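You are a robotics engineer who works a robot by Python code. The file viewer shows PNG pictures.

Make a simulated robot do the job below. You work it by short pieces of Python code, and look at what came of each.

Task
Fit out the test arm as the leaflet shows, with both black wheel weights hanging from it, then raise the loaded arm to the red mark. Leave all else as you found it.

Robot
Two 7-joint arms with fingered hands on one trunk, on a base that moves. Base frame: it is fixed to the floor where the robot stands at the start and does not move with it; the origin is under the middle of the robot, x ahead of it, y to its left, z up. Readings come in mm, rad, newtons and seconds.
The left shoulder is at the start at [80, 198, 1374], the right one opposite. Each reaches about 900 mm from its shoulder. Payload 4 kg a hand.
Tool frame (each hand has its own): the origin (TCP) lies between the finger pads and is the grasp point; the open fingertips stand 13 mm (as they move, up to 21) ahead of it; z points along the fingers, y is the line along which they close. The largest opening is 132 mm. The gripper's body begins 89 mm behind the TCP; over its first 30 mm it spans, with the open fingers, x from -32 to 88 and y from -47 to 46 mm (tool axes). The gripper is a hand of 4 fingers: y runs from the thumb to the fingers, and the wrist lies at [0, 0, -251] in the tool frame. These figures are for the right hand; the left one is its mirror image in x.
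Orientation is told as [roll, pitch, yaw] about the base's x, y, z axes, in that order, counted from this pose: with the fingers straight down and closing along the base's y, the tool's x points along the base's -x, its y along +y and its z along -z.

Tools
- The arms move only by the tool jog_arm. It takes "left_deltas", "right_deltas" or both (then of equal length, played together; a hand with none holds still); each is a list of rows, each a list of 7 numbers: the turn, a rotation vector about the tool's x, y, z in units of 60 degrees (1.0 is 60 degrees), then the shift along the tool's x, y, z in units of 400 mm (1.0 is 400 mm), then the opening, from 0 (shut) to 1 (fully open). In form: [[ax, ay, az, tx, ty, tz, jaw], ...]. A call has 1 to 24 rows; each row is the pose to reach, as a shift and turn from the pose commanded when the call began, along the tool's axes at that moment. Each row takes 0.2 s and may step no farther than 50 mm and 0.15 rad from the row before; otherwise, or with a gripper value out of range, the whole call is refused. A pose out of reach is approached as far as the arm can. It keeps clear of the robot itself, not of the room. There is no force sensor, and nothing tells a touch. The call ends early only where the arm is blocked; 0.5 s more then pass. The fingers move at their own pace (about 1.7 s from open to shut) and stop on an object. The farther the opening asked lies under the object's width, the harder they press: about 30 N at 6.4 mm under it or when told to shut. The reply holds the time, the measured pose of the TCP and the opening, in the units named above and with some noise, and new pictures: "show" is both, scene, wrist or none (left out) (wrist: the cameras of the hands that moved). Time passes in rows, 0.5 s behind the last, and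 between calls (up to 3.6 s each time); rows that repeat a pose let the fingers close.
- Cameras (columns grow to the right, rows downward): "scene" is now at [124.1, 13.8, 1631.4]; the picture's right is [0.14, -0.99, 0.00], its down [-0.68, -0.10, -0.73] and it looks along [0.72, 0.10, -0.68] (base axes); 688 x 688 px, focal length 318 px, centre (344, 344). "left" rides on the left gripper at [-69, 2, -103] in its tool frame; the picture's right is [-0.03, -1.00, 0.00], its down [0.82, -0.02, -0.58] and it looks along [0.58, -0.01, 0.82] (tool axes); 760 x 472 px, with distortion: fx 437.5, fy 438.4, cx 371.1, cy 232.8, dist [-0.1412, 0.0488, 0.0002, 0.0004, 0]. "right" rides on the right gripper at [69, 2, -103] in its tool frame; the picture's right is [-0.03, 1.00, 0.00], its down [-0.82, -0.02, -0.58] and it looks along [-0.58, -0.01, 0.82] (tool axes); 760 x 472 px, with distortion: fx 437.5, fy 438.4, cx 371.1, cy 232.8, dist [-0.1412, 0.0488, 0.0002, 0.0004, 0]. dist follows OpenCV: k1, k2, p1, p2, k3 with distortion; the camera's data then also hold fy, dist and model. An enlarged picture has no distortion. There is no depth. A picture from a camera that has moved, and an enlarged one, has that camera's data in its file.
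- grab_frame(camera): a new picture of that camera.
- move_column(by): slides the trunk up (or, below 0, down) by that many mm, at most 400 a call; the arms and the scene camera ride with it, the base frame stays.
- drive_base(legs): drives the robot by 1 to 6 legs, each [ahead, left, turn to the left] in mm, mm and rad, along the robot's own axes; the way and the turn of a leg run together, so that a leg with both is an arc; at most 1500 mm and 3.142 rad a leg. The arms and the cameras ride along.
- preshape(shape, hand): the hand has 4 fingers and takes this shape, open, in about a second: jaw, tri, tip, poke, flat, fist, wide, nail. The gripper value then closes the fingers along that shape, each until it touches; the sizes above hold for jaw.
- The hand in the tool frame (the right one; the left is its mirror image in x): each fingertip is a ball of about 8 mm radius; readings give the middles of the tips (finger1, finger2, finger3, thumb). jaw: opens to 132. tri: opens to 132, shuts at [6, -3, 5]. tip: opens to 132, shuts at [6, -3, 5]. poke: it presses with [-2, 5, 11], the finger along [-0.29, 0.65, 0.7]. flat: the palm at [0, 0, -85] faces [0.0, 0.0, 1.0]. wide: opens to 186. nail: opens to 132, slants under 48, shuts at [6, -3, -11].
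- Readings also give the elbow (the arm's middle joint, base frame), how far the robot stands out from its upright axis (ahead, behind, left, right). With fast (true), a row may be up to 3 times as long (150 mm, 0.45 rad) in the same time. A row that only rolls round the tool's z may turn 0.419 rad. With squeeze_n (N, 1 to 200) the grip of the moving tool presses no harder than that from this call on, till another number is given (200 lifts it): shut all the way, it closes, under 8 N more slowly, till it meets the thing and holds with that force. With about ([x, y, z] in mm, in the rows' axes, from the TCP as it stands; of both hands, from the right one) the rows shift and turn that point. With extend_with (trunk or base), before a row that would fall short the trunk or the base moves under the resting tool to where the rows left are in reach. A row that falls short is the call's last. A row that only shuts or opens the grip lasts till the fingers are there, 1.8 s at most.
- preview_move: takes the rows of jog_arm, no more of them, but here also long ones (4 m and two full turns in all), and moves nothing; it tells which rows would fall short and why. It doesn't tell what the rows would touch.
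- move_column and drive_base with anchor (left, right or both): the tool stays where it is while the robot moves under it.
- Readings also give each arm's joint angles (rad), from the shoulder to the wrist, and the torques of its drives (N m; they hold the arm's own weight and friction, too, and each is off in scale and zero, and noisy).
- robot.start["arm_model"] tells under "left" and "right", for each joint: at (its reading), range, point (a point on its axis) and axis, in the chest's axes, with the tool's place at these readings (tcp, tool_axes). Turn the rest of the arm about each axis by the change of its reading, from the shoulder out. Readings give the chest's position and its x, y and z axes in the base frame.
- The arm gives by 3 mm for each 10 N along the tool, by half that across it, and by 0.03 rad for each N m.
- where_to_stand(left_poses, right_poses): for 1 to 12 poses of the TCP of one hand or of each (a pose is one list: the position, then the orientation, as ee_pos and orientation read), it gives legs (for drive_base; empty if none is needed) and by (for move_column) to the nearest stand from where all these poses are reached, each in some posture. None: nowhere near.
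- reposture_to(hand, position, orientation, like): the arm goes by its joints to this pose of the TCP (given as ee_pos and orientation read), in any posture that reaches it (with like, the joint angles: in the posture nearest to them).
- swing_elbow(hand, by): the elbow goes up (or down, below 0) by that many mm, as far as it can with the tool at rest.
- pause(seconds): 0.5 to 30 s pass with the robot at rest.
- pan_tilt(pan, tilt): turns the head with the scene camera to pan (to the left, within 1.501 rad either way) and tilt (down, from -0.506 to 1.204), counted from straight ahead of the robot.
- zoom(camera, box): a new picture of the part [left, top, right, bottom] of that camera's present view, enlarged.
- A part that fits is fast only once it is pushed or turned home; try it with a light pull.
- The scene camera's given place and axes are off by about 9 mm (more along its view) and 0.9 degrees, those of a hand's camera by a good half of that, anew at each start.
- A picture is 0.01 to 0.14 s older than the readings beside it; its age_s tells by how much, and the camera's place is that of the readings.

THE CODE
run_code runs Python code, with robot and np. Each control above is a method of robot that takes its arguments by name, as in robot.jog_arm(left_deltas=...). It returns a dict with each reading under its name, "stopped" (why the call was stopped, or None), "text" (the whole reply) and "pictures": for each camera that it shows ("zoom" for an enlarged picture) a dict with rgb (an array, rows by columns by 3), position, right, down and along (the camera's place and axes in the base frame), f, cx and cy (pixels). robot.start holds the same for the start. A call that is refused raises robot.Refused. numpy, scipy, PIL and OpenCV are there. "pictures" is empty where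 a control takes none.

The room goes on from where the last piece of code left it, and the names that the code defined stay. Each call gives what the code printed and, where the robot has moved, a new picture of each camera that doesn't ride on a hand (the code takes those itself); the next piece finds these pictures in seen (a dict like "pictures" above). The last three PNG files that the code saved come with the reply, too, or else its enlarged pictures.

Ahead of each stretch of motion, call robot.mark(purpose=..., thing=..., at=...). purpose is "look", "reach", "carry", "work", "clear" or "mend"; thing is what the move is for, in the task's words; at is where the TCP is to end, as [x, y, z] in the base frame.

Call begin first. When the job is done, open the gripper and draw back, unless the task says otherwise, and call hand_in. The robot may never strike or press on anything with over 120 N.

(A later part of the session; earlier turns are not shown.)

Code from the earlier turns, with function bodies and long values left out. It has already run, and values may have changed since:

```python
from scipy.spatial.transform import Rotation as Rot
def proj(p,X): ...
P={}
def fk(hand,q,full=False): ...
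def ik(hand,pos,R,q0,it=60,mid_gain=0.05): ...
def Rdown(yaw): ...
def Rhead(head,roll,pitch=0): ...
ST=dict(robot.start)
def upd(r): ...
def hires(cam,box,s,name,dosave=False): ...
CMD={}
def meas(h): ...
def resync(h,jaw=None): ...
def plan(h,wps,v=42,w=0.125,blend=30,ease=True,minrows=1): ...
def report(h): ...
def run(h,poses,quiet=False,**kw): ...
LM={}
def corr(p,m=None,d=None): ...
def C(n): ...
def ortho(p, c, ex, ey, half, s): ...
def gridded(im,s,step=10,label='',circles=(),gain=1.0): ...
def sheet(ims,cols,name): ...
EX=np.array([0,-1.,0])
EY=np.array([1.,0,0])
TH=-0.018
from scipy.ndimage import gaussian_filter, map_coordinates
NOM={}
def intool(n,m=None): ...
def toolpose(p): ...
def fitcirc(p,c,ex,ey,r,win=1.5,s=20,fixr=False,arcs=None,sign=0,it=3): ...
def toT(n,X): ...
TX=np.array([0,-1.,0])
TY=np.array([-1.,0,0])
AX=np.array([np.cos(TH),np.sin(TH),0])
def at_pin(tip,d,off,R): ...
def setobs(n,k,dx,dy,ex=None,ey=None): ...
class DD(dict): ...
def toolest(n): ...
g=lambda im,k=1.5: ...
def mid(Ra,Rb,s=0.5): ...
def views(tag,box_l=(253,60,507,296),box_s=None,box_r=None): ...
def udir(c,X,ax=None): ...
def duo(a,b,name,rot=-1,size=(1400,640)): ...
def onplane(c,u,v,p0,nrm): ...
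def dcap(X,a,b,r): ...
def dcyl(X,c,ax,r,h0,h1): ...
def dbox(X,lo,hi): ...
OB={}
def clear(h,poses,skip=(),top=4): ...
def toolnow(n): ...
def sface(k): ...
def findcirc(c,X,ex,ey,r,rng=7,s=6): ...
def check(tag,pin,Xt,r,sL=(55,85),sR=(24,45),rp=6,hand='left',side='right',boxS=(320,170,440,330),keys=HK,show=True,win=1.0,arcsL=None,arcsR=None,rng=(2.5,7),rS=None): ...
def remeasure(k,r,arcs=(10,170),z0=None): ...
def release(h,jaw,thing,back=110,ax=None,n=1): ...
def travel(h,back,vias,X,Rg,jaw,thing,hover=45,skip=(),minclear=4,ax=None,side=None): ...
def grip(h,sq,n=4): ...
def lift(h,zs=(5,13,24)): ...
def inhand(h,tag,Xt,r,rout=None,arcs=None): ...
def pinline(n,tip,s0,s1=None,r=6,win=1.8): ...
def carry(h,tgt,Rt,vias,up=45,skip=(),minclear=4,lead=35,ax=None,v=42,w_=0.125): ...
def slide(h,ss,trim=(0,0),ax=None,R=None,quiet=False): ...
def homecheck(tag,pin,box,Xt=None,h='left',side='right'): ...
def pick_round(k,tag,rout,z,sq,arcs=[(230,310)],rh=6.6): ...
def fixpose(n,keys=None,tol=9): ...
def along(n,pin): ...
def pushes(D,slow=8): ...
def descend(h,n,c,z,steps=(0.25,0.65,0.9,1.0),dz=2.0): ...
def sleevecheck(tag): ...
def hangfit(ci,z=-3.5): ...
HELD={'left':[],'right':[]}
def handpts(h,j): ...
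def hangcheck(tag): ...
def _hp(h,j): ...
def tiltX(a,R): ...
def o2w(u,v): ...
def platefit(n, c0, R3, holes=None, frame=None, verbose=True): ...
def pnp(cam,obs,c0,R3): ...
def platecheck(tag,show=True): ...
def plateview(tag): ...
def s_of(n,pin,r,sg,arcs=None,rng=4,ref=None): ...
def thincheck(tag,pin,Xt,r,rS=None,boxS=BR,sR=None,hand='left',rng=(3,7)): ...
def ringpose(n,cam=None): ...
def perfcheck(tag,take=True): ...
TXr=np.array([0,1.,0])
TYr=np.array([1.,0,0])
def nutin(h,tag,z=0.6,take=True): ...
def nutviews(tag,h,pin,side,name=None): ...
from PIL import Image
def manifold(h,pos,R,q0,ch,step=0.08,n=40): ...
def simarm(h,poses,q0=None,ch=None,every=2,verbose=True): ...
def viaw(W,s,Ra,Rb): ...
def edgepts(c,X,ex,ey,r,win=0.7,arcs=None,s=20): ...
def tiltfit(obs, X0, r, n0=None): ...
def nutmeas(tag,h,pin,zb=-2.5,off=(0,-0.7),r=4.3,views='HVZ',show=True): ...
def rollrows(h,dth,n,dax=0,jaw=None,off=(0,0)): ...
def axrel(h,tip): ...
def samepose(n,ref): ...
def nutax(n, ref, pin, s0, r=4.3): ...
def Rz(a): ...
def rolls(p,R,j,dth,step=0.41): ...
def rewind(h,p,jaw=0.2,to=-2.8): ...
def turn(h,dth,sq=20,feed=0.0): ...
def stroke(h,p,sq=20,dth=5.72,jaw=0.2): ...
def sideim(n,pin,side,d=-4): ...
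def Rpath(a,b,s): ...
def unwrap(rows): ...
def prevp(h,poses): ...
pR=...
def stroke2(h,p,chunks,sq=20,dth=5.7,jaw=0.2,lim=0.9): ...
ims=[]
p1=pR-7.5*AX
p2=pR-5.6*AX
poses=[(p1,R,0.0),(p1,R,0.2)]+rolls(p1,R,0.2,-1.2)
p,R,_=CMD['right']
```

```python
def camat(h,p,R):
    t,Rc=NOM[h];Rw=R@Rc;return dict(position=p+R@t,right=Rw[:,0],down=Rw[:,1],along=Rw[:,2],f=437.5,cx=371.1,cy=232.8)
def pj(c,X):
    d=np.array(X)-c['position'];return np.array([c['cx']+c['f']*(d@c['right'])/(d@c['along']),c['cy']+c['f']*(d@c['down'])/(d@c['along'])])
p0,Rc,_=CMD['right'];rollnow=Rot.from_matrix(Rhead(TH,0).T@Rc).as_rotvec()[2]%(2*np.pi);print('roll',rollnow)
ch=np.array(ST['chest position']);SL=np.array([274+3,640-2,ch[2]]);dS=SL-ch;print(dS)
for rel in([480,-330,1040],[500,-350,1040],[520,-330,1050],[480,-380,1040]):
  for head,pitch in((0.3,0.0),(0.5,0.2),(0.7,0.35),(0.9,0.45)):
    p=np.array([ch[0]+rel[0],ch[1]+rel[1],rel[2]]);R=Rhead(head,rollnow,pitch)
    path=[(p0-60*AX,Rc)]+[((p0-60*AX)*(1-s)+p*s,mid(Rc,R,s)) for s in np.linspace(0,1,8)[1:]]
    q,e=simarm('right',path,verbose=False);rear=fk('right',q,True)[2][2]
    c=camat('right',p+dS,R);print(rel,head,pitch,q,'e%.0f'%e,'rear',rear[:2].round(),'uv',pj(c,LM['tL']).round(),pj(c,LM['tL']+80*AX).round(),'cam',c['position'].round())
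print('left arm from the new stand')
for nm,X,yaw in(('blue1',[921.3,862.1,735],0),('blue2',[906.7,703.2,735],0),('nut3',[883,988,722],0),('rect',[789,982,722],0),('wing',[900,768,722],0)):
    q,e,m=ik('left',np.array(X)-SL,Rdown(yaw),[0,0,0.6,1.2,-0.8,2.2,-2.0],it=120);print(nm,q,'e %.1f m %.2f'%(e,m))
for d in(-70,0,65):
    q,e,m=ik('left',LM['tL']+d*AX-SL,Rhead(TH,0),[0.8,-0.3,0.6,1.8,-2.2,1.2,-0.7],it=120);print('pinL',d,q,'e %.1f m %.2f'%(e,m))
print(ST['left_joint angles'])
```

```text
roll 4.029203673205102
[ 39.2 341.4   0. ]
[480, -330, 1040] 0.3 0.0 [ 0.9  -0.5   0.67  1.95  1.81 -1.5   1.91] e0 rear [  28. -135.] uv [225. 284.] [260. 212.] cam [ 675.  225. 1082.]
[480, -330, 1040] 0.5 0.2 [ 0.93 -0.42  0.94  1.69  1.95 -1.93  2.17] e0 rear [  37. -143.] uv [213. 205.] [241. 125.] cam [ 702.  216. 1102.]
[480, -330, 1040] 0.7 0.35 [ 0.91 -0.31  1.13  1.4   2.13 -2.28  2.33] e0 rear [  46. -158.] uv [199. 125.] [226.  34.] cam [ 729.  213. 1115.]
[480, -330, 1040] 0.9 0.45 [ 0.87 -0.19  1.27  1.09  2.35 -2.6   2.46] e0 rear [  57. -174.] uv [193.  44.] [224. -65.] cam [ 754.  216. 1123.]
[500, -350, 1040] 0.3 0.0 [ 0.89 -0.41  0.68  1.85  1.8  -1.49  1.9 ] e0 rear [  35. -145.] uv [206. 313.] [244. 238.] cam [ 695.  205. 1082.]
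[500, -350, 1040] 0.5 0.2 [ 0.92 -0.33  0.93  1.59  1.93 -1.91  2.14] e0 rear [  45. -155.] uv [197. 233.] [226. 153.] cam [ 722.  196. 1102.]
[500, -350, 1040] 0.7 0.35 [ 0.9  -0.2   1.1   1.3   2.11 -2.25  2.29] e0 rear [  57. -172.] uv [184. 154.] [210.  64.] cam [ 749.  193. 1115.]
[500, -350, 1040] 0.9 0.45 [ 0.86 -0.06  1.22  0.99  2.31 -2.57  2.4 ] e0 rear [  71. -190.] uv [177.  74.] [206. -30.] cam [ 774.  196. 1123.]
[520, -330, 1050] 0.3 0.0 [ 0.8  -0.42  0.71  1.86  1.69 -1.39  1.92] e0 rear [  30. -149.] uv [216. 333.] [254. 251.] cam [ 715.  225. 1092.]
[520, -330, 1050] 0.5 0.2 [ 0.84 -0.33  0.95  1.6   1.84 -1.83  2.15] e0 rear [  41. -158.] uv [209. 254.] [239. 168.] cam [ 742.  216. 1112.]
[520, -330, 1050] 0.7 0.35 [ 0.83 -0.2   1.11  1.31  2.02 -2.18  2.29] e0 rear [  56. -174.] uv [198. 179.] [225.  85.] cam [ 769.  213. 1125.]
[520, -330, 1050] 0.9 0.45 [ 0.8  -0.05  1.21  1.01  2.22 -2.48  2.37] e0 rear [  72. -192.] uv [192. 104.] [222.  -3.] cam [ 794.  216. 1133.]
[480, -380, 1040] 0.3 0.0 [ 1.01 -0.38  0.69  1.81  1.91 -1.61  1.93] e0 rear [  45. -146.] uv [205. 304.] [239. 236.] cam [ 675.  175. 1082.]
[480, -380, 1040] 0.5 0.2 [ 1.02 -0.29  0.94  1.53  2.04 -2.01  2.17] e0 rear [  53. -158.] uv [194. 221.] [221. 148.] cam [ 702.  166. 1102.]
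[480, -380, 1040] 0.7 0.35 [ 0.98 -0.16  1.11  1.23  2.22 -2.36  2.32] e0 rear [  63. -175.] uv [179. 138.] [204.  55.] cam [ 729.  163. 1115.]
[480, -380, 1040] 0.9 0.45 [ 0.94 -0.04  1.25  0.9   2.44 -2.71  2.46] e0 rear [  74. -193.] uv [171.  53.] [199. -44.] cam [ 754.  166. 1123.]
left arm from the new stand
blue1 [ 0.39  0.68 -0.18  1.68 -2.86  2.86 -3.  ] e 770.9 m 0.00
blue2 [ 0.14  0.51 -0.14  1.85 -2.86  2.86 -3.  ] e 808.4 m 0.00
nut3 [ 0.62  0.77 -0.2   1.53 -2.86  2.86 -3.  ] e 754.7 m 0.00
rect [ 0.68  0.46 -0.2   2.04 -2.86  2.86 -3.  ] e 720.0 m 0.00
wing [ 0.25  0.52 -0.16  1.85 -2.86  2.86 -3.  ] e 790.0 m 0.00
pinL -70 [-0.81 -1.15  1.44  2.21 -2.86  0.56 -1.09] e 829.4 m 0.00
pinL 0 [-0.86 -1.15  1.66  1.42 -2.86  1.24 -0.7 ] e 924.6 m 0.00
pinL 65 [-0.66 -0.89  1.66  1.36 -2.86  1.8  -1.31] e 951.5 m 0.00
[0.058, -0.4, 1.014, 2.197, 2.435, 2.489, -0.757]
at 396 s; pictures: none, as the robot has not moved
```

```python
p,Rc,_=CMD['right'];pp=np.array([ch[0]+495,ch[1]-360,1040]);Rp=Rhead(0.68,rollnow,0.33)
robot.mark(purpose='clear',thing='knurled nut on the right pin',at=[float(x) for x in pp])
run('right',[(p,Rc,0.25)],quiet=True)
w=[(p-42*AX,Rc),(np.array([765,50,1035.]),mid(Rc,Rp,0.5)),(pp,Rp)]
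poses=[(p-5*AX,Rc,0.25)]+plan('right',w,v=40,blend=15);simarm('right',poses,every=2);m=clear('right',poses[2:])
if prevp('right',poses): run('right',poses)
ims=[sideim('Vu5','tR','left'),sideim('Zu5','tR','scene')];sheet(ims,2,'ax.png')
qL=np.array(ST['left_joint angles']);pL,RLc=meas('left')
for nm,X,yaw in(('blue1',[921.3,862.1,731],0),('blue2',[906.7,703.2,731],0),('nut3',[883,988,722],np.pi),('rect',[789,982,722],0),('wing',[900,768,722],0)):
    path=[((pL+dS)*(1-s)+np.array(X)*s,mid(RLc,Rdown(yaw),s)) for s in np.linspace(0,1,16)]
    q,e=simarm('left',path,ch=SL,verbose=False);print(nm,q,'e %.1f'%e)
```

```text
0 [ 830.  133. 1029.] [-0.14 -0.51  0.68  1.91 -0.15 -0.62  2.89] e 0.0 m 0.12 rear [  -3. -209. -147.] elb [298.  99. 910.]
2 [ 789.  122. 1030.] [-0.06 -0.66  0.7   2.04  0.11 -0.62  2.65] e 0.0 m 0.35 rear [ -25. -204. -133.] elb [255.  97. 917.]
4 [ 773.   74. 1033.] [ 0.37 -0.66  0.81  2.01  1.08 -1.06  2.08] e 0.0 m 0.49 rear [ -19. -161. -132.] elb [275. 117. 923.]
6 [ 756.   18. 1036.] [ 0.7  -0.5   0.92  1.8   1.62 -1.64  2.11] e 0.0 m 0.65 rear [  17. -146. -147.] elb [332.  87. 931.]
8 [ 737.  -47. 1039.] [ 0.9  -0.25  1.03  1.43  2.04 -2.14  2.25] e 0.0 m 0.63 rear [  53. -166. -163.] elb [379.  20. 960.]
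9 [ 733.  -63. 1040.] [ 0.93 -0.18  1.06  1.32  2.13 -2.25  2.29] e 0.0 m 0.60 rear [  60. -174. -165.] elb [388.   3. 972.]
clearance: ['pinR 41 (tip, row 0)', 'perfR 45 (tip, row 0)', 'cover 52 (tip, row 0)', 'hanger 72 (tip, row 0)']
10 rows; every row is in reach
right t=401.9 pos [ 734.4  -61.6 1040.6] ori [-1.16  0.64  2.5 ] grip 32.0 | meas-cmd [1.6 1.8 0.6] mrad [ 0.17 -2.59 -4.43] q [ 0.93 -0.14  0.98  1.4   2.14 -2.26  2.33]
blue1 [ 0.05  0.65  0.36  0.54  2.54  1.88 -2.22] e 0.0
blue2 [-0.23  0.66  0.34  0.56  2.54  1.89 -1.94] e 0.0
nut3 [0.28 0.61 0.2  0.82 2.48 2.   0.63] e 0.0
rect [ 0.33 -0.01  0.89  0.82  2.43  2.1  -2.61] e 0.0
wing [-0.12  0.53  0.42  0.62  2.52  1.93 -2.07] e 0.0
at 402 s; pictures: scene, ax.png
```

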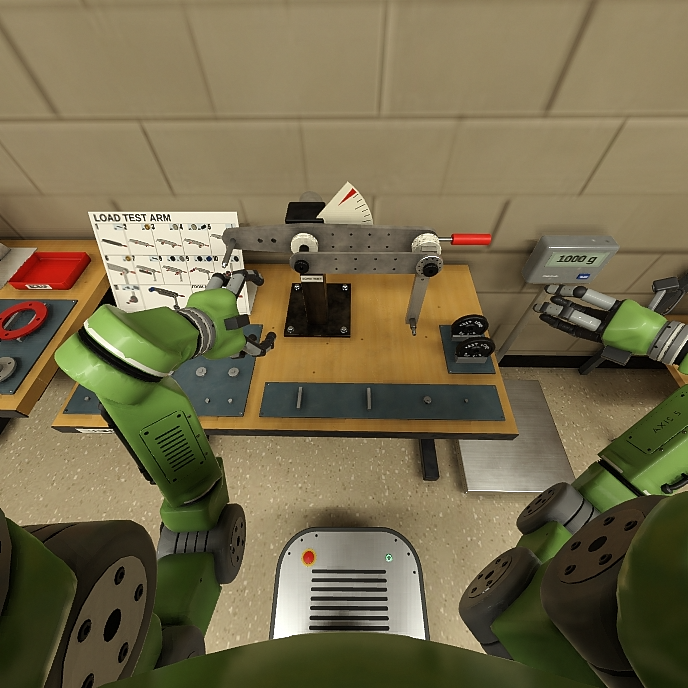

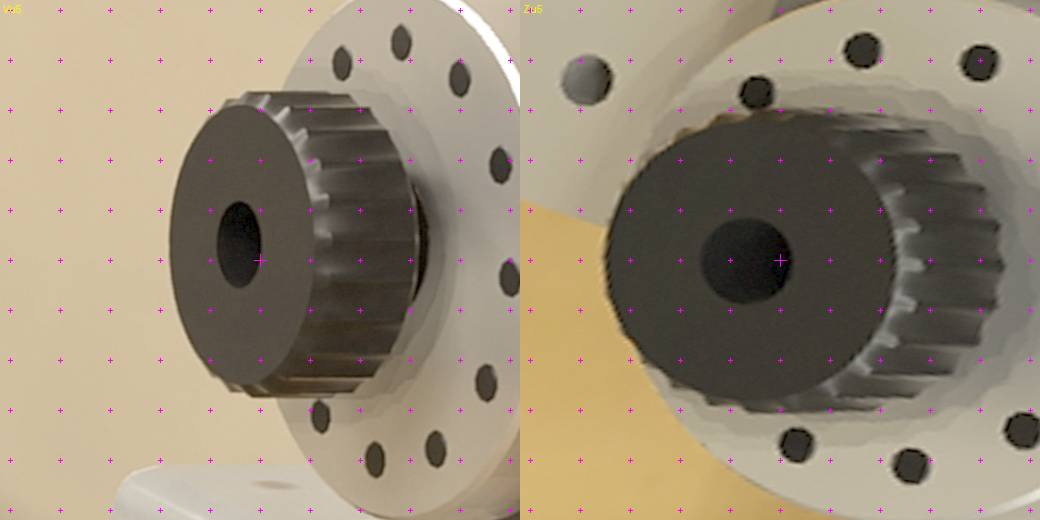

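```python
robot.mark(purpose='reach',thing='first blue weight',at=[906.7,703.2,731.0])
r=upd(robot.drive_base(legs=[[52,341,0]]));print(ST['robot x, y, heading'],ST['chest position'])
resync('right');resync('left');report('right');report('left')
def topim(n,cam,X,half=35,s=7,circ=(),gain=1.6):
    pr=robot.grab_frame(camera=cam)['pictures'][cam];pr['cam']=cam;uv=proj(corr(pr),X)
    wd,ht,sc=(126,78,6) if cam!='scene' else (57,57,12)
    hires(cam,[uv[0]-wd/2,uv[1]-ht/2,uv[0]+wd/2,uv[1]+ht/2],sc,n)
    return gridded(ortho(C(n),np.array(X,float),EX,EY,half,s),s,step=5,gain=gain,circles=circ,label=n)
ims=[sideim('Vb0','tL','right',d=8),sideim('Zb0','tL','scene',d=8),topim('Zb1','scene',[906.7,703.2,746],circ=[6.3,29])]
sheet(ims,3,'ax.png')
```

```text
[289.3, 642.3, -0.001] [290.1, 643.5, 1216.3]
right t=404.6 pos [ 784.2  282.5 1041.1] ori [-1.16  0.64  2.5 ] grip 32.0 | meas-cmd [0. 0. 0.] mrad [0. 0. 0.] q [ 0.93 -0.14  0.98  1.4   2.14 -2.26  2.33]
left t=404.6 pos [ 751.1  800.3 1066.2] ori [-0.88  0.26  1.52] grip 78.4 | meas-cmd [0. 0. 0.] mrad [0. 0. 0.] q [ 0.06 -0.4   1.01  2.2   2.43  2.49 -0.76]
at 405 s; pictures: scene, ax.png
```

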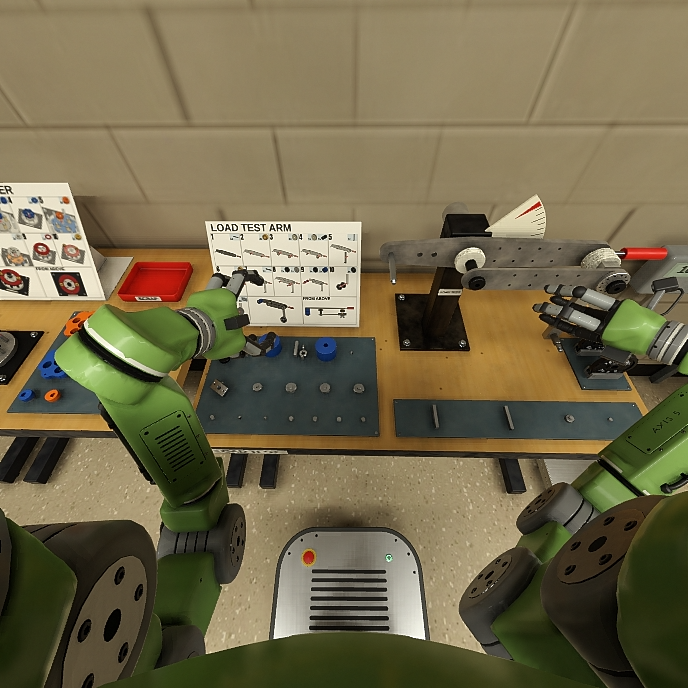

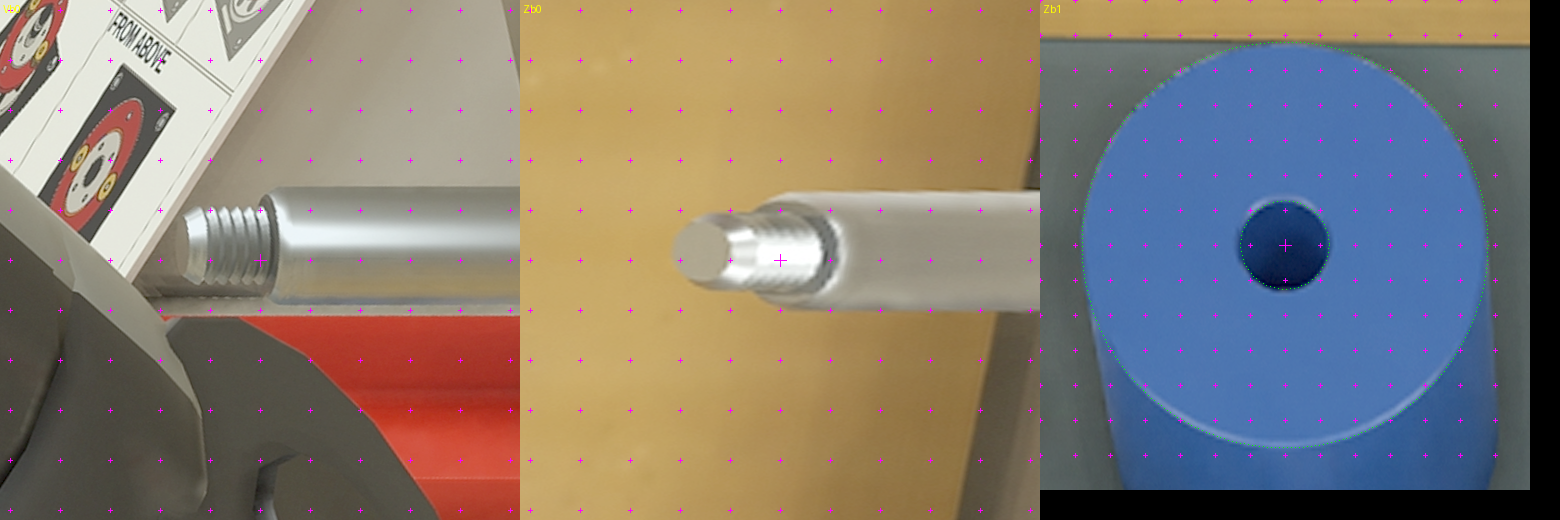

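```python
hires('scene',[262,258,362,330],12,'leafB');Image.fromarray(P['leafB']['rgb']).save('leafB.png')
r=robot.grab_frame(camera='left');Image.fromarray(r['pictures']['left']['rgb']).save('l.png')
```

```text
at 405 s; pictures: leafB.png, l.png
```

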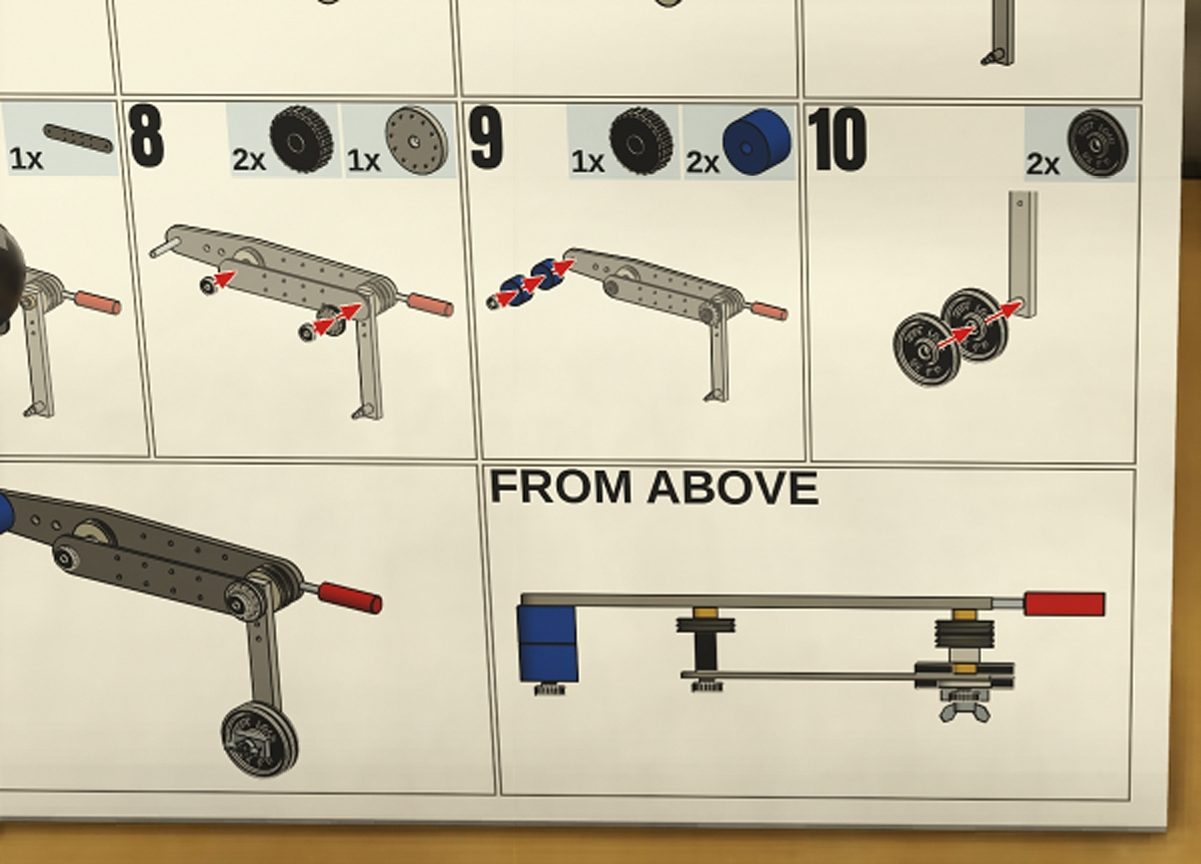

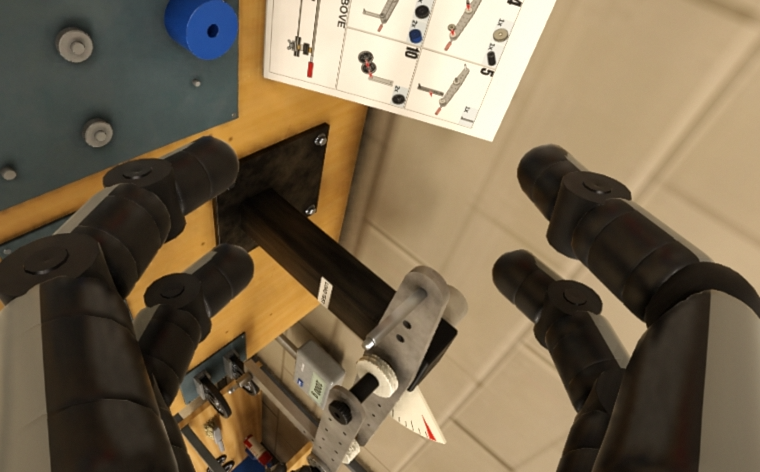

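```python
X=np.array([906.7,703.2,731.]);Rg=Rhead(TH,0,np.pi/2);p0,R0c,_=CMD['left']
w=[(np.array([835,760,905.]),mid(R0c,Rg,0.62),0.52),(X+[-3,0,72],Rg,0.52),(X+[-2,0,45],Rg,0.52)]
poses=plan('left',w,v=46,w=0.135,blend=20);simarm('left',poses,every=4);m=clear('left',poses,skip=('blue2',))
if m>10 and prevp('left',poses):
    run('left',poses+[poses[-1]])
    hires('left',[190,0,570,354],2,'Lb2');c=findcirc(C('Lb2'),[906.7,703.2,746.2],EX,EY,6.4,4);c,rr,e=fitcirc(C('Lb2'),c,EX,EY,6.4,win=0.7);print(c,rr,e)
    sheet([g(P['Lb2']['rgb'],1.2),gridded(ortho(C('Lb2'),c,EX,EY,50,7),7,step=5,gain=1.3,circles=[rr,29])],2,'ax.png')
```

```text
0 [ 756.  798. 1057.] [ 0.07 -0.4   1.02  2.16  2.47  2.48 -0.81] e 0.0 m 0.39 rear [  12.  192. -154.] elb [429. 845. 946.]
4 [796. 779. 980.] [ 0.06 -0.32  1.07  1.74  2.55  2.49 -1.33] e 0.0 m 0.31 rear [  25.  194. -159.] elb [456. 846. 959.]
8 [837. 758. 903.] [-0.04 -0.12  1.1   1.23  2.44  2.48 -1.81] e 0.0 m 0.38 rear [  57.  198. -166.] elb [507. 835. 986.]
12 [889. 715. 824.] [-0.21  0.31  0.85  0.69  2.39  2.26 -2.06] e 0.0 m 0.48 rear [ 128.  186. -159.] elb [ 583.  795. 1023.]
14 [905. 703. 776.] [-0.25  0.5   0.62  0.57  2.44  2.08 -2.05] e 0.0 m 0.43 rear [ 155.  177. -147.] elb [ 607.  779. 1027.]
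clearance: ['wing 38 (tip, row 14)', 'table 56 (tip, row 14)', 'pegA 58 (tip, row 14)', 'arm 74 (wrist, row 14)']
15 rows; every row is in reach
left t=408.4 pos [906.2 700.7 775. ] ori [ 0.    0.   -0.02] grip 68.8 | meas-cmd [ 1.5 -2.5 -1. ] mrad [ 4.02  0.92 -4.  ] q [-0.25  0.51  0.57  0.63  2.42  2.11 -2.06]
[906.45 704.57 746.2 ] 6.7990796061390695 0.0666881221961482
at 408 s; pictures: scene, ax.png
```

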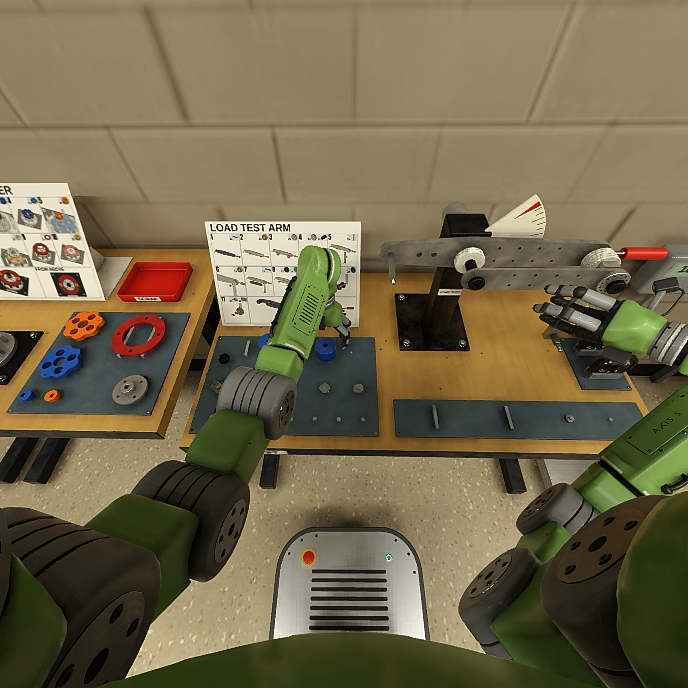

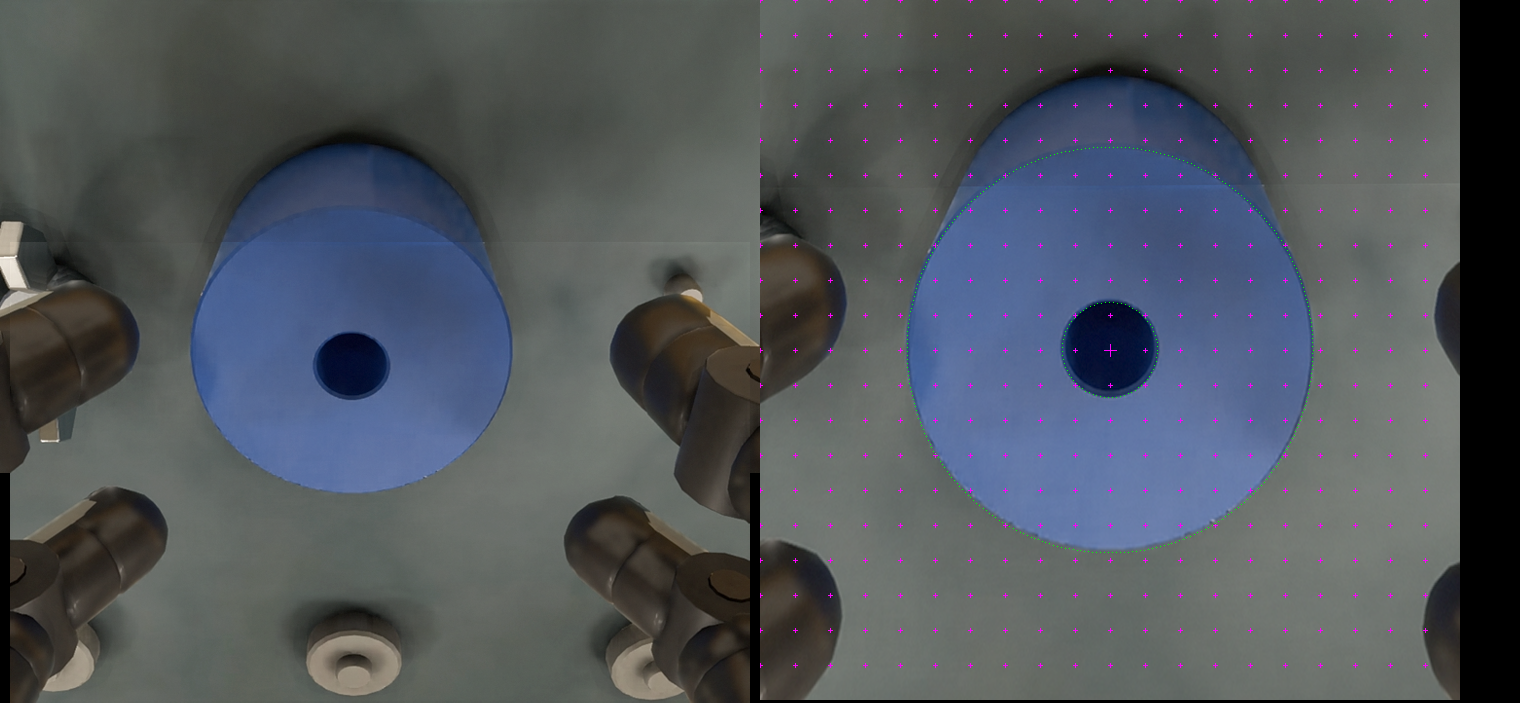

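```python
p0,R,j=CMD['left'];pg=np.array([905.3,704.3,731.5])
run('left',[(np.r_[p0[:2]+(pg[:2]-p0[:2])*min(1,s*2),p0[2]+(pg[2]-p0[2])*s],R,j) for s in(0.25,0.65,0.9,1.0)])
grip('left',35,n=3)
RL0=Rhead(TH,0)
robot.mark(purpose='carry',thing='first blue weight',at=[float(x) for x in LM['tL']+63*AX])
lift('left',(5,14,28));report('left');print(ST['left_joint torques'])
hires('left',[190,60,570,414],2,'Gb2');Image.fromarray(g(P['Gb2']['rgb'],1.3)).save('ax.png')
def blue_in(n,h='left',z=-15):
    ci=intool(n);ax=(TX,TY) if h=='left' else (TXr,TYr)
    c=findcirc(ci,[0,0,z],*ax,6.8,5);c,rr,e=fitcirc(ci,c,*ax,6.8,win=0.7);c2,r2,e2=fitcirc(ci,c,*ax,28.7,win=1.5)
    print('hole',c,'r %.2f e %.2f'%(rr,e),'rim',c2,'r %.2f e %.2f'%(r2,e2));return c
blue_in('Gb2')
```

```text
left t=409.5 pos [906.5 702.8 731. ] ori [ 0.    0.   -0.02] grip 68.8 | meas-cmd [ 1.2 -1.5 -0.5] mrad [ 2.06  2.96 -4.  ] q [-0.25  0.55  0.44  0.61  2.5   1.95 -1.98]
left t=411.9 pos [906.  702.7 729.6] ori [ 0.    0.   -0.02] grip 41.3 | meas-cmd [ 0.7 -1.6 -1.9] mrad [ 4.06  2.92 -4.01] q [-0.25  0.55  0.44  0.61  2.5   1.95 -1.98]
[[-17.7, 29.6, 5.5], [18.4, 27.7, 4.4], [18.1, -25.4, 3.6], [-19.1, -27.3, 3.6]]
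left t=413.5 pos [906.  703.9 759.4] ori [ 0.    0.   -0.02] grip 41.3 | meas-cmd [ 0.7 -0.4 -0.1] mrad [ 2.06  2.96 -4.  ] q [-0.25  0.52  0.53  0.63  2.44  2.06 -2.04]
[0.31, 26.37, 15.44, 5.79, -0.03, -0.17, 0.02]
hole [ -0.51   1.79 -15.  ] r 6.40 e 0.02 rim [ -0.46   1.73 -15.  ] r 29.25 e 0.06
at 414 s; pictures: scene, ax.png
```

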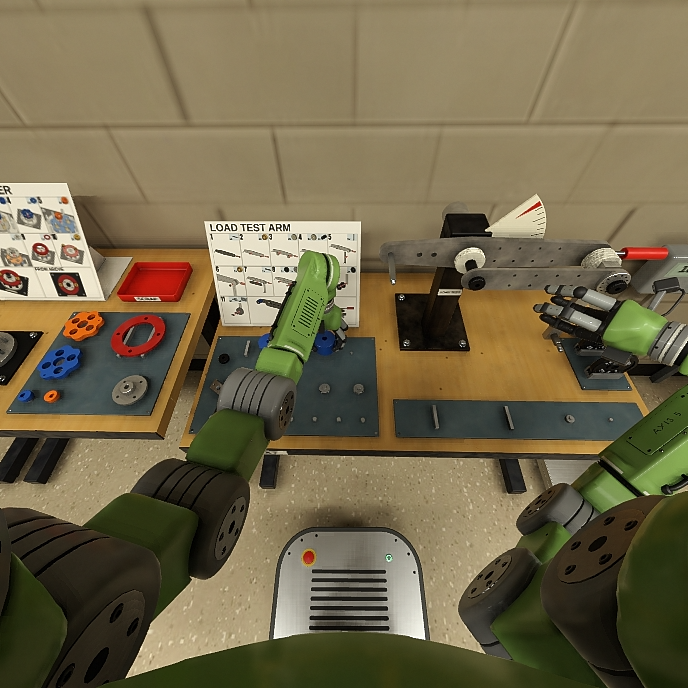

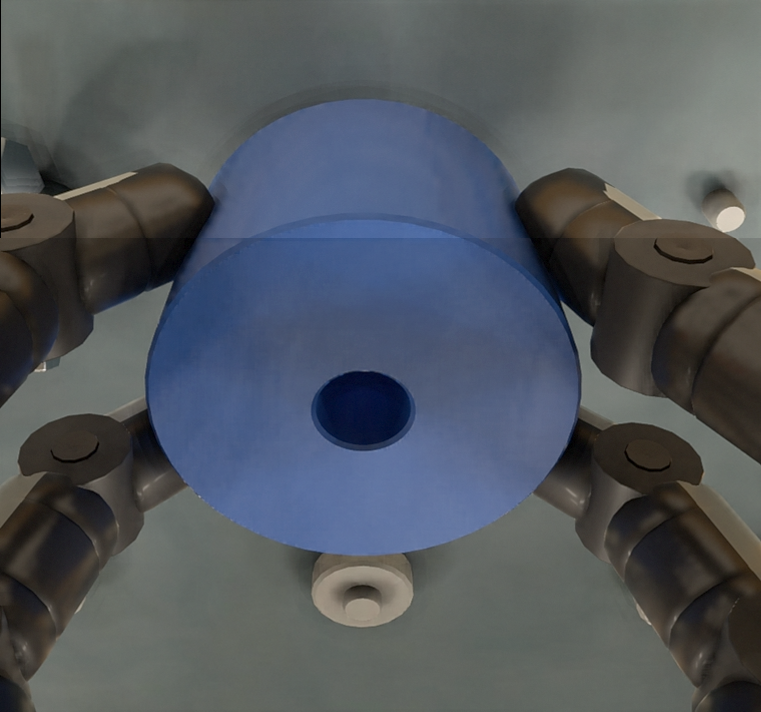

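```python
HELD['left']=[([x,y,z],10) for z in(-6,14) for x,y in((20,0),(-20,0),(0,20),(0,-20),(14,14),(-14,14),(14,-14),(-14,-14))]
def bluecarry(off,vias):
    tgt=at_pin(LM['tL'],-7,off,RL0)+[0,0,0];A=(TH,0,np.pi/2);B=(TH,0,0);p0=CMD['left'][0]
    w=[(p0+[0,0,25],None)]+[(np.array(v,float),Rpath(A,B,s)) for v,s in vias]+[(tgt-22*AX,RL0),(tgt,RL0)]
    poses=plan('left',w,v=44,w=0.135,blend=25);simarm('left',poses,every=4);m=clear('left',poses,skip=SK)
    if m>2 and prevp('left',poses): run('left',poses+[poses[-1]]);print(axrel('left',LM['tL']))
def blueviews(tag,d=-5):
    ims=[]
    for cam,n,wd,ht,s in(('right','V'+tag,126,110,6),('scene','Z'+tag,70,70,12)):
        X=LM['tL']+d*AX;pr=robot.grab_frame(camera=cam)['pictures'][cam];pr['cam']=cam;uv=proj(corr(pr),X)
        hires(cam,[uv[0]-wd/2,uv[1]-ht/2,uv[0]+wd/2,uv[1]+ht/2],s,n);c=C(n)
        ims.append(gridded(ortho(c,X,AX,udir(c,X),(48,40),8),8,step=5,gain=1.3,label=n+str(udir(c,X).round(2))))
    sheet(ims,2,'ax.png')
SK=('blue2',)
bluecarry([0,1.75,24.0],[((865,665,860),0.35),((812,590,980),0.8)])
blueviews('b3')
```

```text
0 [904. 703. 780.] [-0.25  0.48  0.59  0.66  2.41  2.13 -2.07] e 0.0 m 0.46 rear [ 153.  178. -148.] elb [ 604.  779. 1019.]
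4 [867. 666. 857.] [-0.43 -0.12  0.92  1.28  2.31  1.94 -1.84] e 0.0 m 0.55 rear [  59.  206. -166.] elb [483. 787. 958.]
8 [828. 613. 943.] [-0.74 -0.35  0.86  1.66  2.05  1.57 -1.43] e 0.0 m 0.80 rear [  35.  236. -157.] elb [410. 801. 930.]
12 [ 802.  554. 1027.] [-1.   -0.29  0.68  1.68  1.56  1.26 -0.95] e 0.0 m 0.86 rear [  52.  237. -161.] elb [397. 796. 915.]
13 [ 820.  551. 1030.] [-0.96 -0.25  0.67  1.65  1.58  1.21 -0.93] e 0.0 m 0.91 rear [  54.  230. -163.] elb [405. 788. 915.]
clearance: ['pinL 11 (held, row 13)', 'wing 42 (held, row 0)', 'table 49 (held, row 0)', 'pegA 63 (held, row 0)']
14 rows; every row is in reach
left t=417.0 pos [ 820.8  549.8 1030.2] ori [ 0.39 -1.56 -0.4 ] grip 41.2 | meas-cmd [ 1.09 -0.83  0.01] mrad [2.66 6.25 1.  ] q [-0.96 -0.23  0.66  1.65  1.58  1.22 -0.94]
[-29.89  -2.56   0.01]
at 417 s; pictures: scene, ax.png
```

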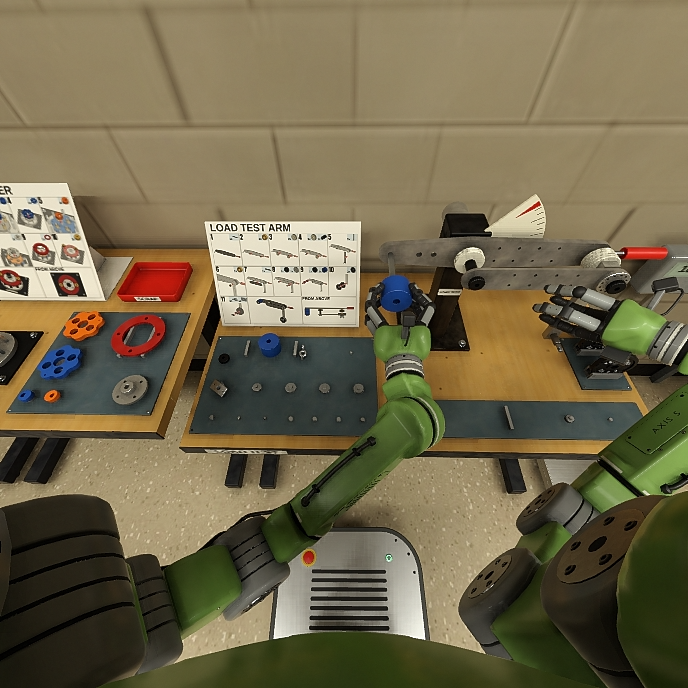

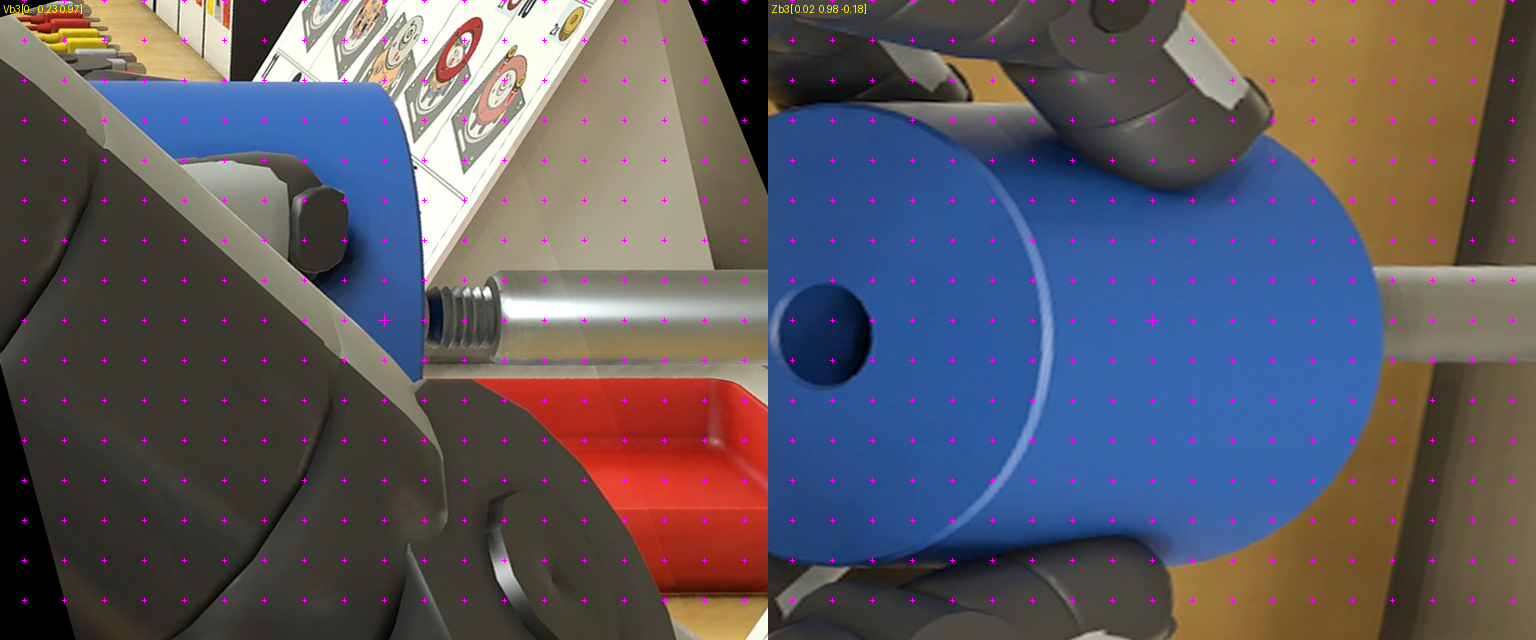

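```python
def edgeat(c,X,u,a,win=2.5,L=6):
    im=ortho(c,np.array(X)+a*u,AX,u,(L,win),20).astype(float);pr=gaussian_filter(np.sqrt(im),(1.5,0,0));gr=np.linalg.norm(np.gradient(pr,axis=0),axis=2).mean(1)
    j=gr[3:-3].argmax()+3;return a+win-(j+0.5)/20
def bluemeas(tag,sb,sp=30,R_=29.0):
    # sb: axial places (from the tip) of two stretches of the weight's silhouette, per view
    out=[]
    for v,ss,sg in(('V',sb[0],(1,)),('Z',sb[1],(1,-1))):
        c=C(v+tag);X=LM['tL'];u=udir(c,X);pc=np.mean([edgeat(c,X+sp*AX,u,a) for a in(6,-6)])
        e=[[edgeat(c,X+s*AX,u,g_*R_+pc,win=3.5,L=2.5)-g_*R_*1.002-pc for g_ in sg] for s in ss]
        print(v+tag,'pin %.2f'%pc,'weight-pin',np.round(e,2).tolist(),u.round(2))
slide('left',[2,6,10,11],trim=(2.1,-0.8));print(axrel('left',LM['tL']))
blueviews('b4',d=2);bluemeas('b4',((-20,0),(-28,)),sp=42)
```

```text
left t=418.3 pos [ 831.8  551.7 1028.5] ori [ 1.33 -1.57 -1.35] grip 41.2 | meas-cmd [ 1.09 -0.84 -0.89] mrad [2.73 0.62 2.  ] q [-0.93 -0.21  0.65  1.63  1.6   1.18 -0.93]
[-18.93  -0.47  -1.69]
Vb4 pin 0.08 weight-pin [[-0.18], [-0.23]] [0.   0.23 0.97]
Zb4 pin 0.75 weight-pin [[-1.28, -1.12]] [ 0.02  0.98 -0.18]
at 418 s; pictures: scene, ax.png
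```

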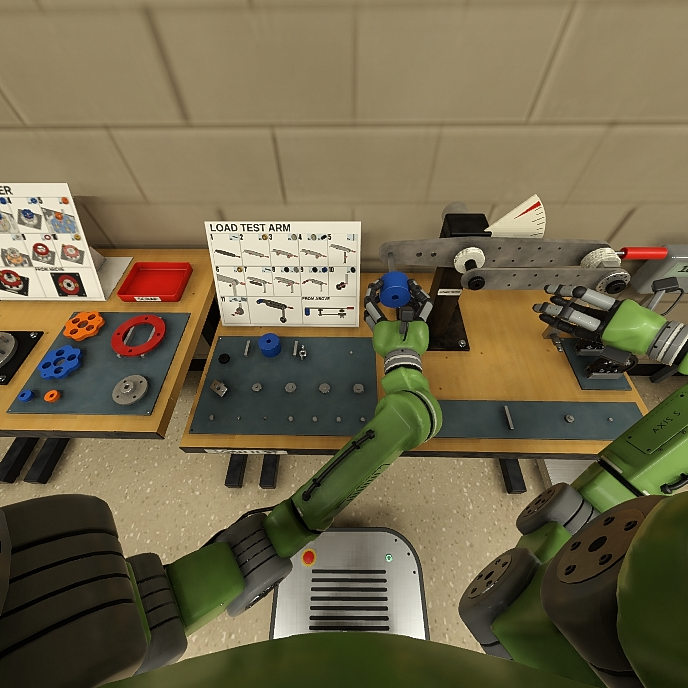

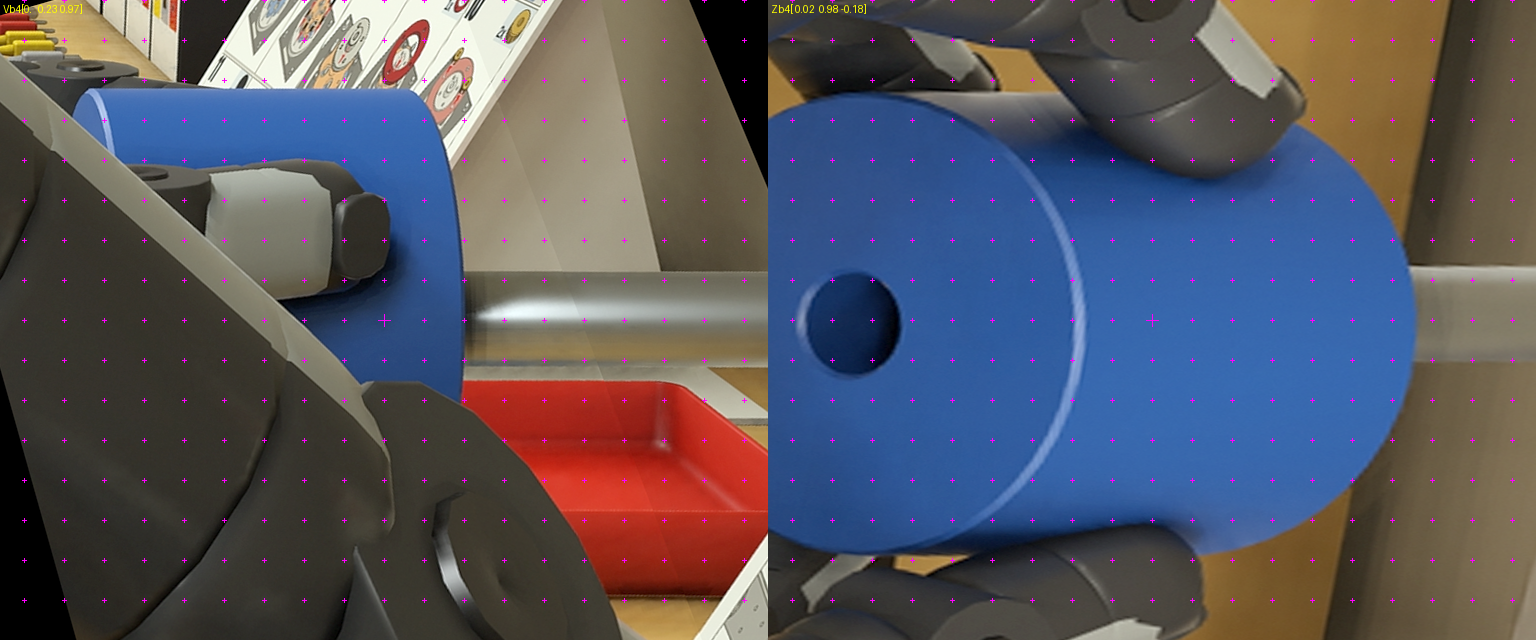

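```python
slide('left',[1,4,8,13],trim=(1.3,0.1));a=axrel('left',LM['tL']);lag=(meas('left')[0]-CMD['left'][0])@AX;print(a,lag)
if lag>-2:
    D=87.9-24.0-a[0]+3.0
    slide('left',[6,20,36,52,D-8,D-2.5,D,D]);print(axrel('left',LM['tL']),ST['left_joint torques'])
blueviews('b5',d=62)
```

```text
left t=419.6 pos [ 843.6  551.4 1028.2] ori [ 1.28 -1.57 -1.29] grip 41.2 | meas-cmd [-0.11 -2.2  -1.29] mrad [3.66 1.02 5.  ] q [-0.9  -0.19  0.65  1.61  1.62  1.15 -0.92]
[-7.13 -0.55 -1.99] -0.06572055325037063
left t=421.8 pos [ 916.5  551.  1028.1] ori [ 1.47 -1.57 -1.49] grip 41.4 | meas-cmd [-1.22 -1.27 -1.39] mrad [3.78 0.31 4.  ] q [-0.77 -0.02  0.61  1.43  1.74  0.99 -0.88]
[65.77  0.36 -2.09] [0.02, 20.7, 14.26, 5.44, -1.5, -2.82, 0.03]
at 422 s; pictures: scene, ax.png
```

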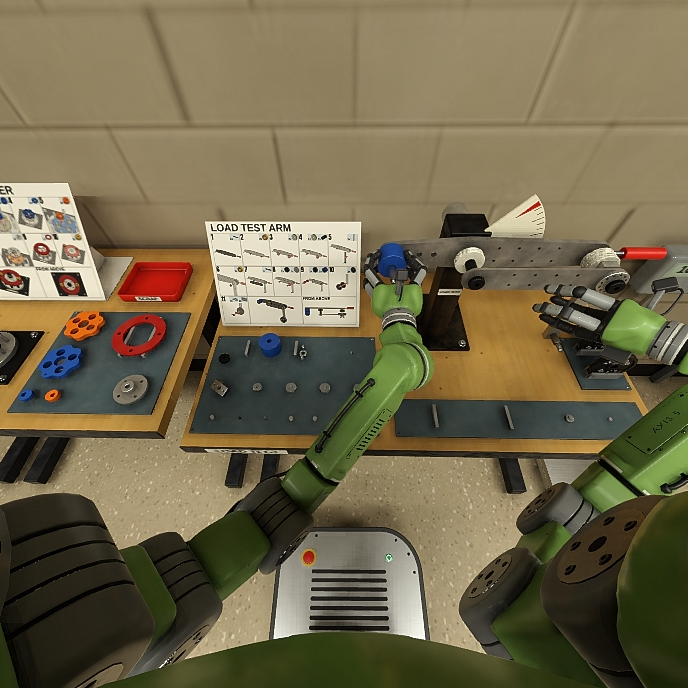

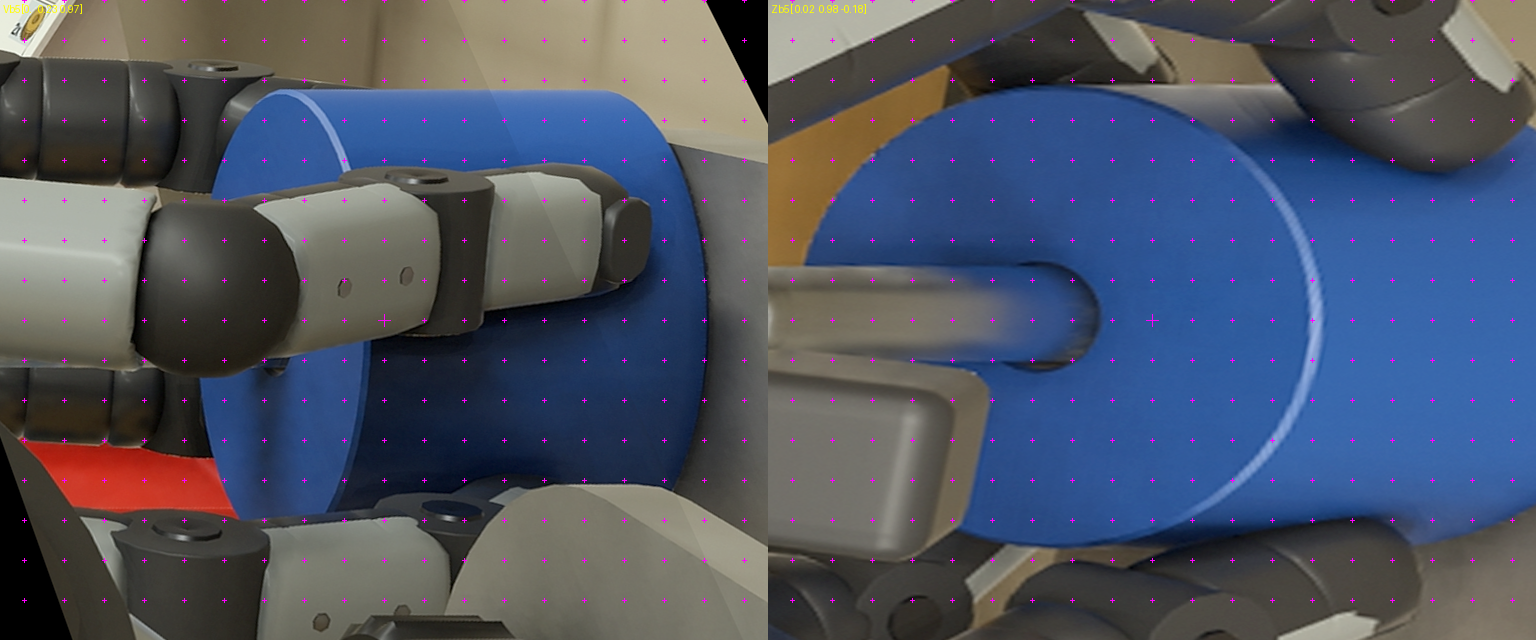

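```python
HELD['left']=[]
def cyl(c0,c1,r):
    c0=np.array(c0,float);c1=np.array(c1,float);L=np.linalg.norm(c1-c0);a=(c1-c0)/L
    def f(X):
        s=(X-c0)@a;rad=np.linalg.norm(X-c0-np.outer(s,a),axis=1);dr=rad-r;ds=np.maximum(-s,s-L)
        return np.where((dr>0)&(ds>0),np.hypot(dr,ds),np.maximum(dr,ds))
    return f
OB.pop('blue2');OB.pop('nutR');OB['blues']=cyl(LM['tL']+48*AX,LM['tL']+88*AX,29);OB['nutM']=cyl(LM['tM']-7*AX,LM['tM']+8*AX,15);OB['nutRR']=cyl(LM['tR']-7*AX,LM['tR']+8*AX,15)
p0,R,_=CMD['left'];robot.mark(purpose='clear',thing='first blue weight',at=[float(x) for x in p0-100*AX])
run('left',[(p0-1*AX,R,0.0),(p0-1*AX,R,0.52)],quiet=True)
X=np.array([921.3,862.1,731.]);A=(TH,0,0);B=(TH,0,np.pi/2);Rg=Rhead(*B);p0=CMD['left'][0]
w=[(p0-105*AX,R),(np.array([815,660,965.]),Rpath(A,B,0.35)),(np.array([875,790,860.]),Rpath(A,B,0.8)),(X+[-3,0,72],Rg),(X+[-1,0,45],Rg)]
poses=[(p0-6*AX,R,0.52)]+plan('left',w,v=46,w=0.135,blend=15);simarm('left',poses,every=4);m=clear('left',poses[1:],skip=('blue1',))
if m>4 and prevp('left',poses):
    robot.mark(purpose='reach',thing='second blue weight',at=[float(x) for x in X])
    run('left',poses+[poses[-1]])
    hires('left',[190,0,570,354],2,'Lc2');c=findcirc(C('Lc2'),[921.3,862.1,746.2],EX,EY,6.4,4);c,rr,e=fitcirc(C('Lc2'),c,EX,EY,6.4,win=0.7);print(c,rr,e)
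    blueviews('b6',d=40);im=np.array(Image.open('ax.png'))
    sheet([g(P['Lc2']['rgb'],1.2),im[:,:768]],2,'ax.png')
```

```text
0 [ 911.  552. 1029.] [-0.76 -0.04  0.61  1.44  1.75  0.99 -0.88] e 0.0 m 1.04 rear [  73.  201. -167.] elb [450. 758. 929.]
4 [ 813.  586. 1010.] [-0.89 -0.36  0.76  1.73  1.77  1.31 -1.12] e 0.0 m 0.79 rear [  41.  243. -157.] elb [391. 807. 920.]
8 [826. 684. 946.] [-0.52 -0.44  0.97  1.72  2.23  1.73 -1.71] e 0.0 m 0.63 rear [  15.  232. -151.] elb [405. 816. 940.]
12 [870. 778. 869.] [-0.14 -0.13  1.05  1.18  2.35  2.15 -2.21] e 0.0 m 0.51 rear [  56.  200. -166.] elb [499. 819. 979.]
16 [920. 862. 776.] [ 0.04  0.5   0.63  0.54  2.45  2.06 -2.33] e 0.0 m 0.41 rear [ 158.  201. -147.] elb [ 613.  848. 1032.]
clearance: ['blues 7 (tip, row 0)', 'pinL 22 (tip, row 3)', 'arm 31 (tip, row 0)', 'wing 53 (tip, row 15)']
17 rows; every row is in reach
left t=427.7 pos [920.7 860.4 773.7] ori [-0.    0.   -0.02] grip 68.2 | meas-cmd [ 0.4 -1.7 -2.3] mrad [-1.96  2.04 -2.  ] q [ 0.04  0.48  0.65  0.55  2.44  2.08 -2.33]
[921.88 863.48 746.2 ] 6.766941693272598 0.06188813169333576
at 428 s; pictures: scene, ax.png
```

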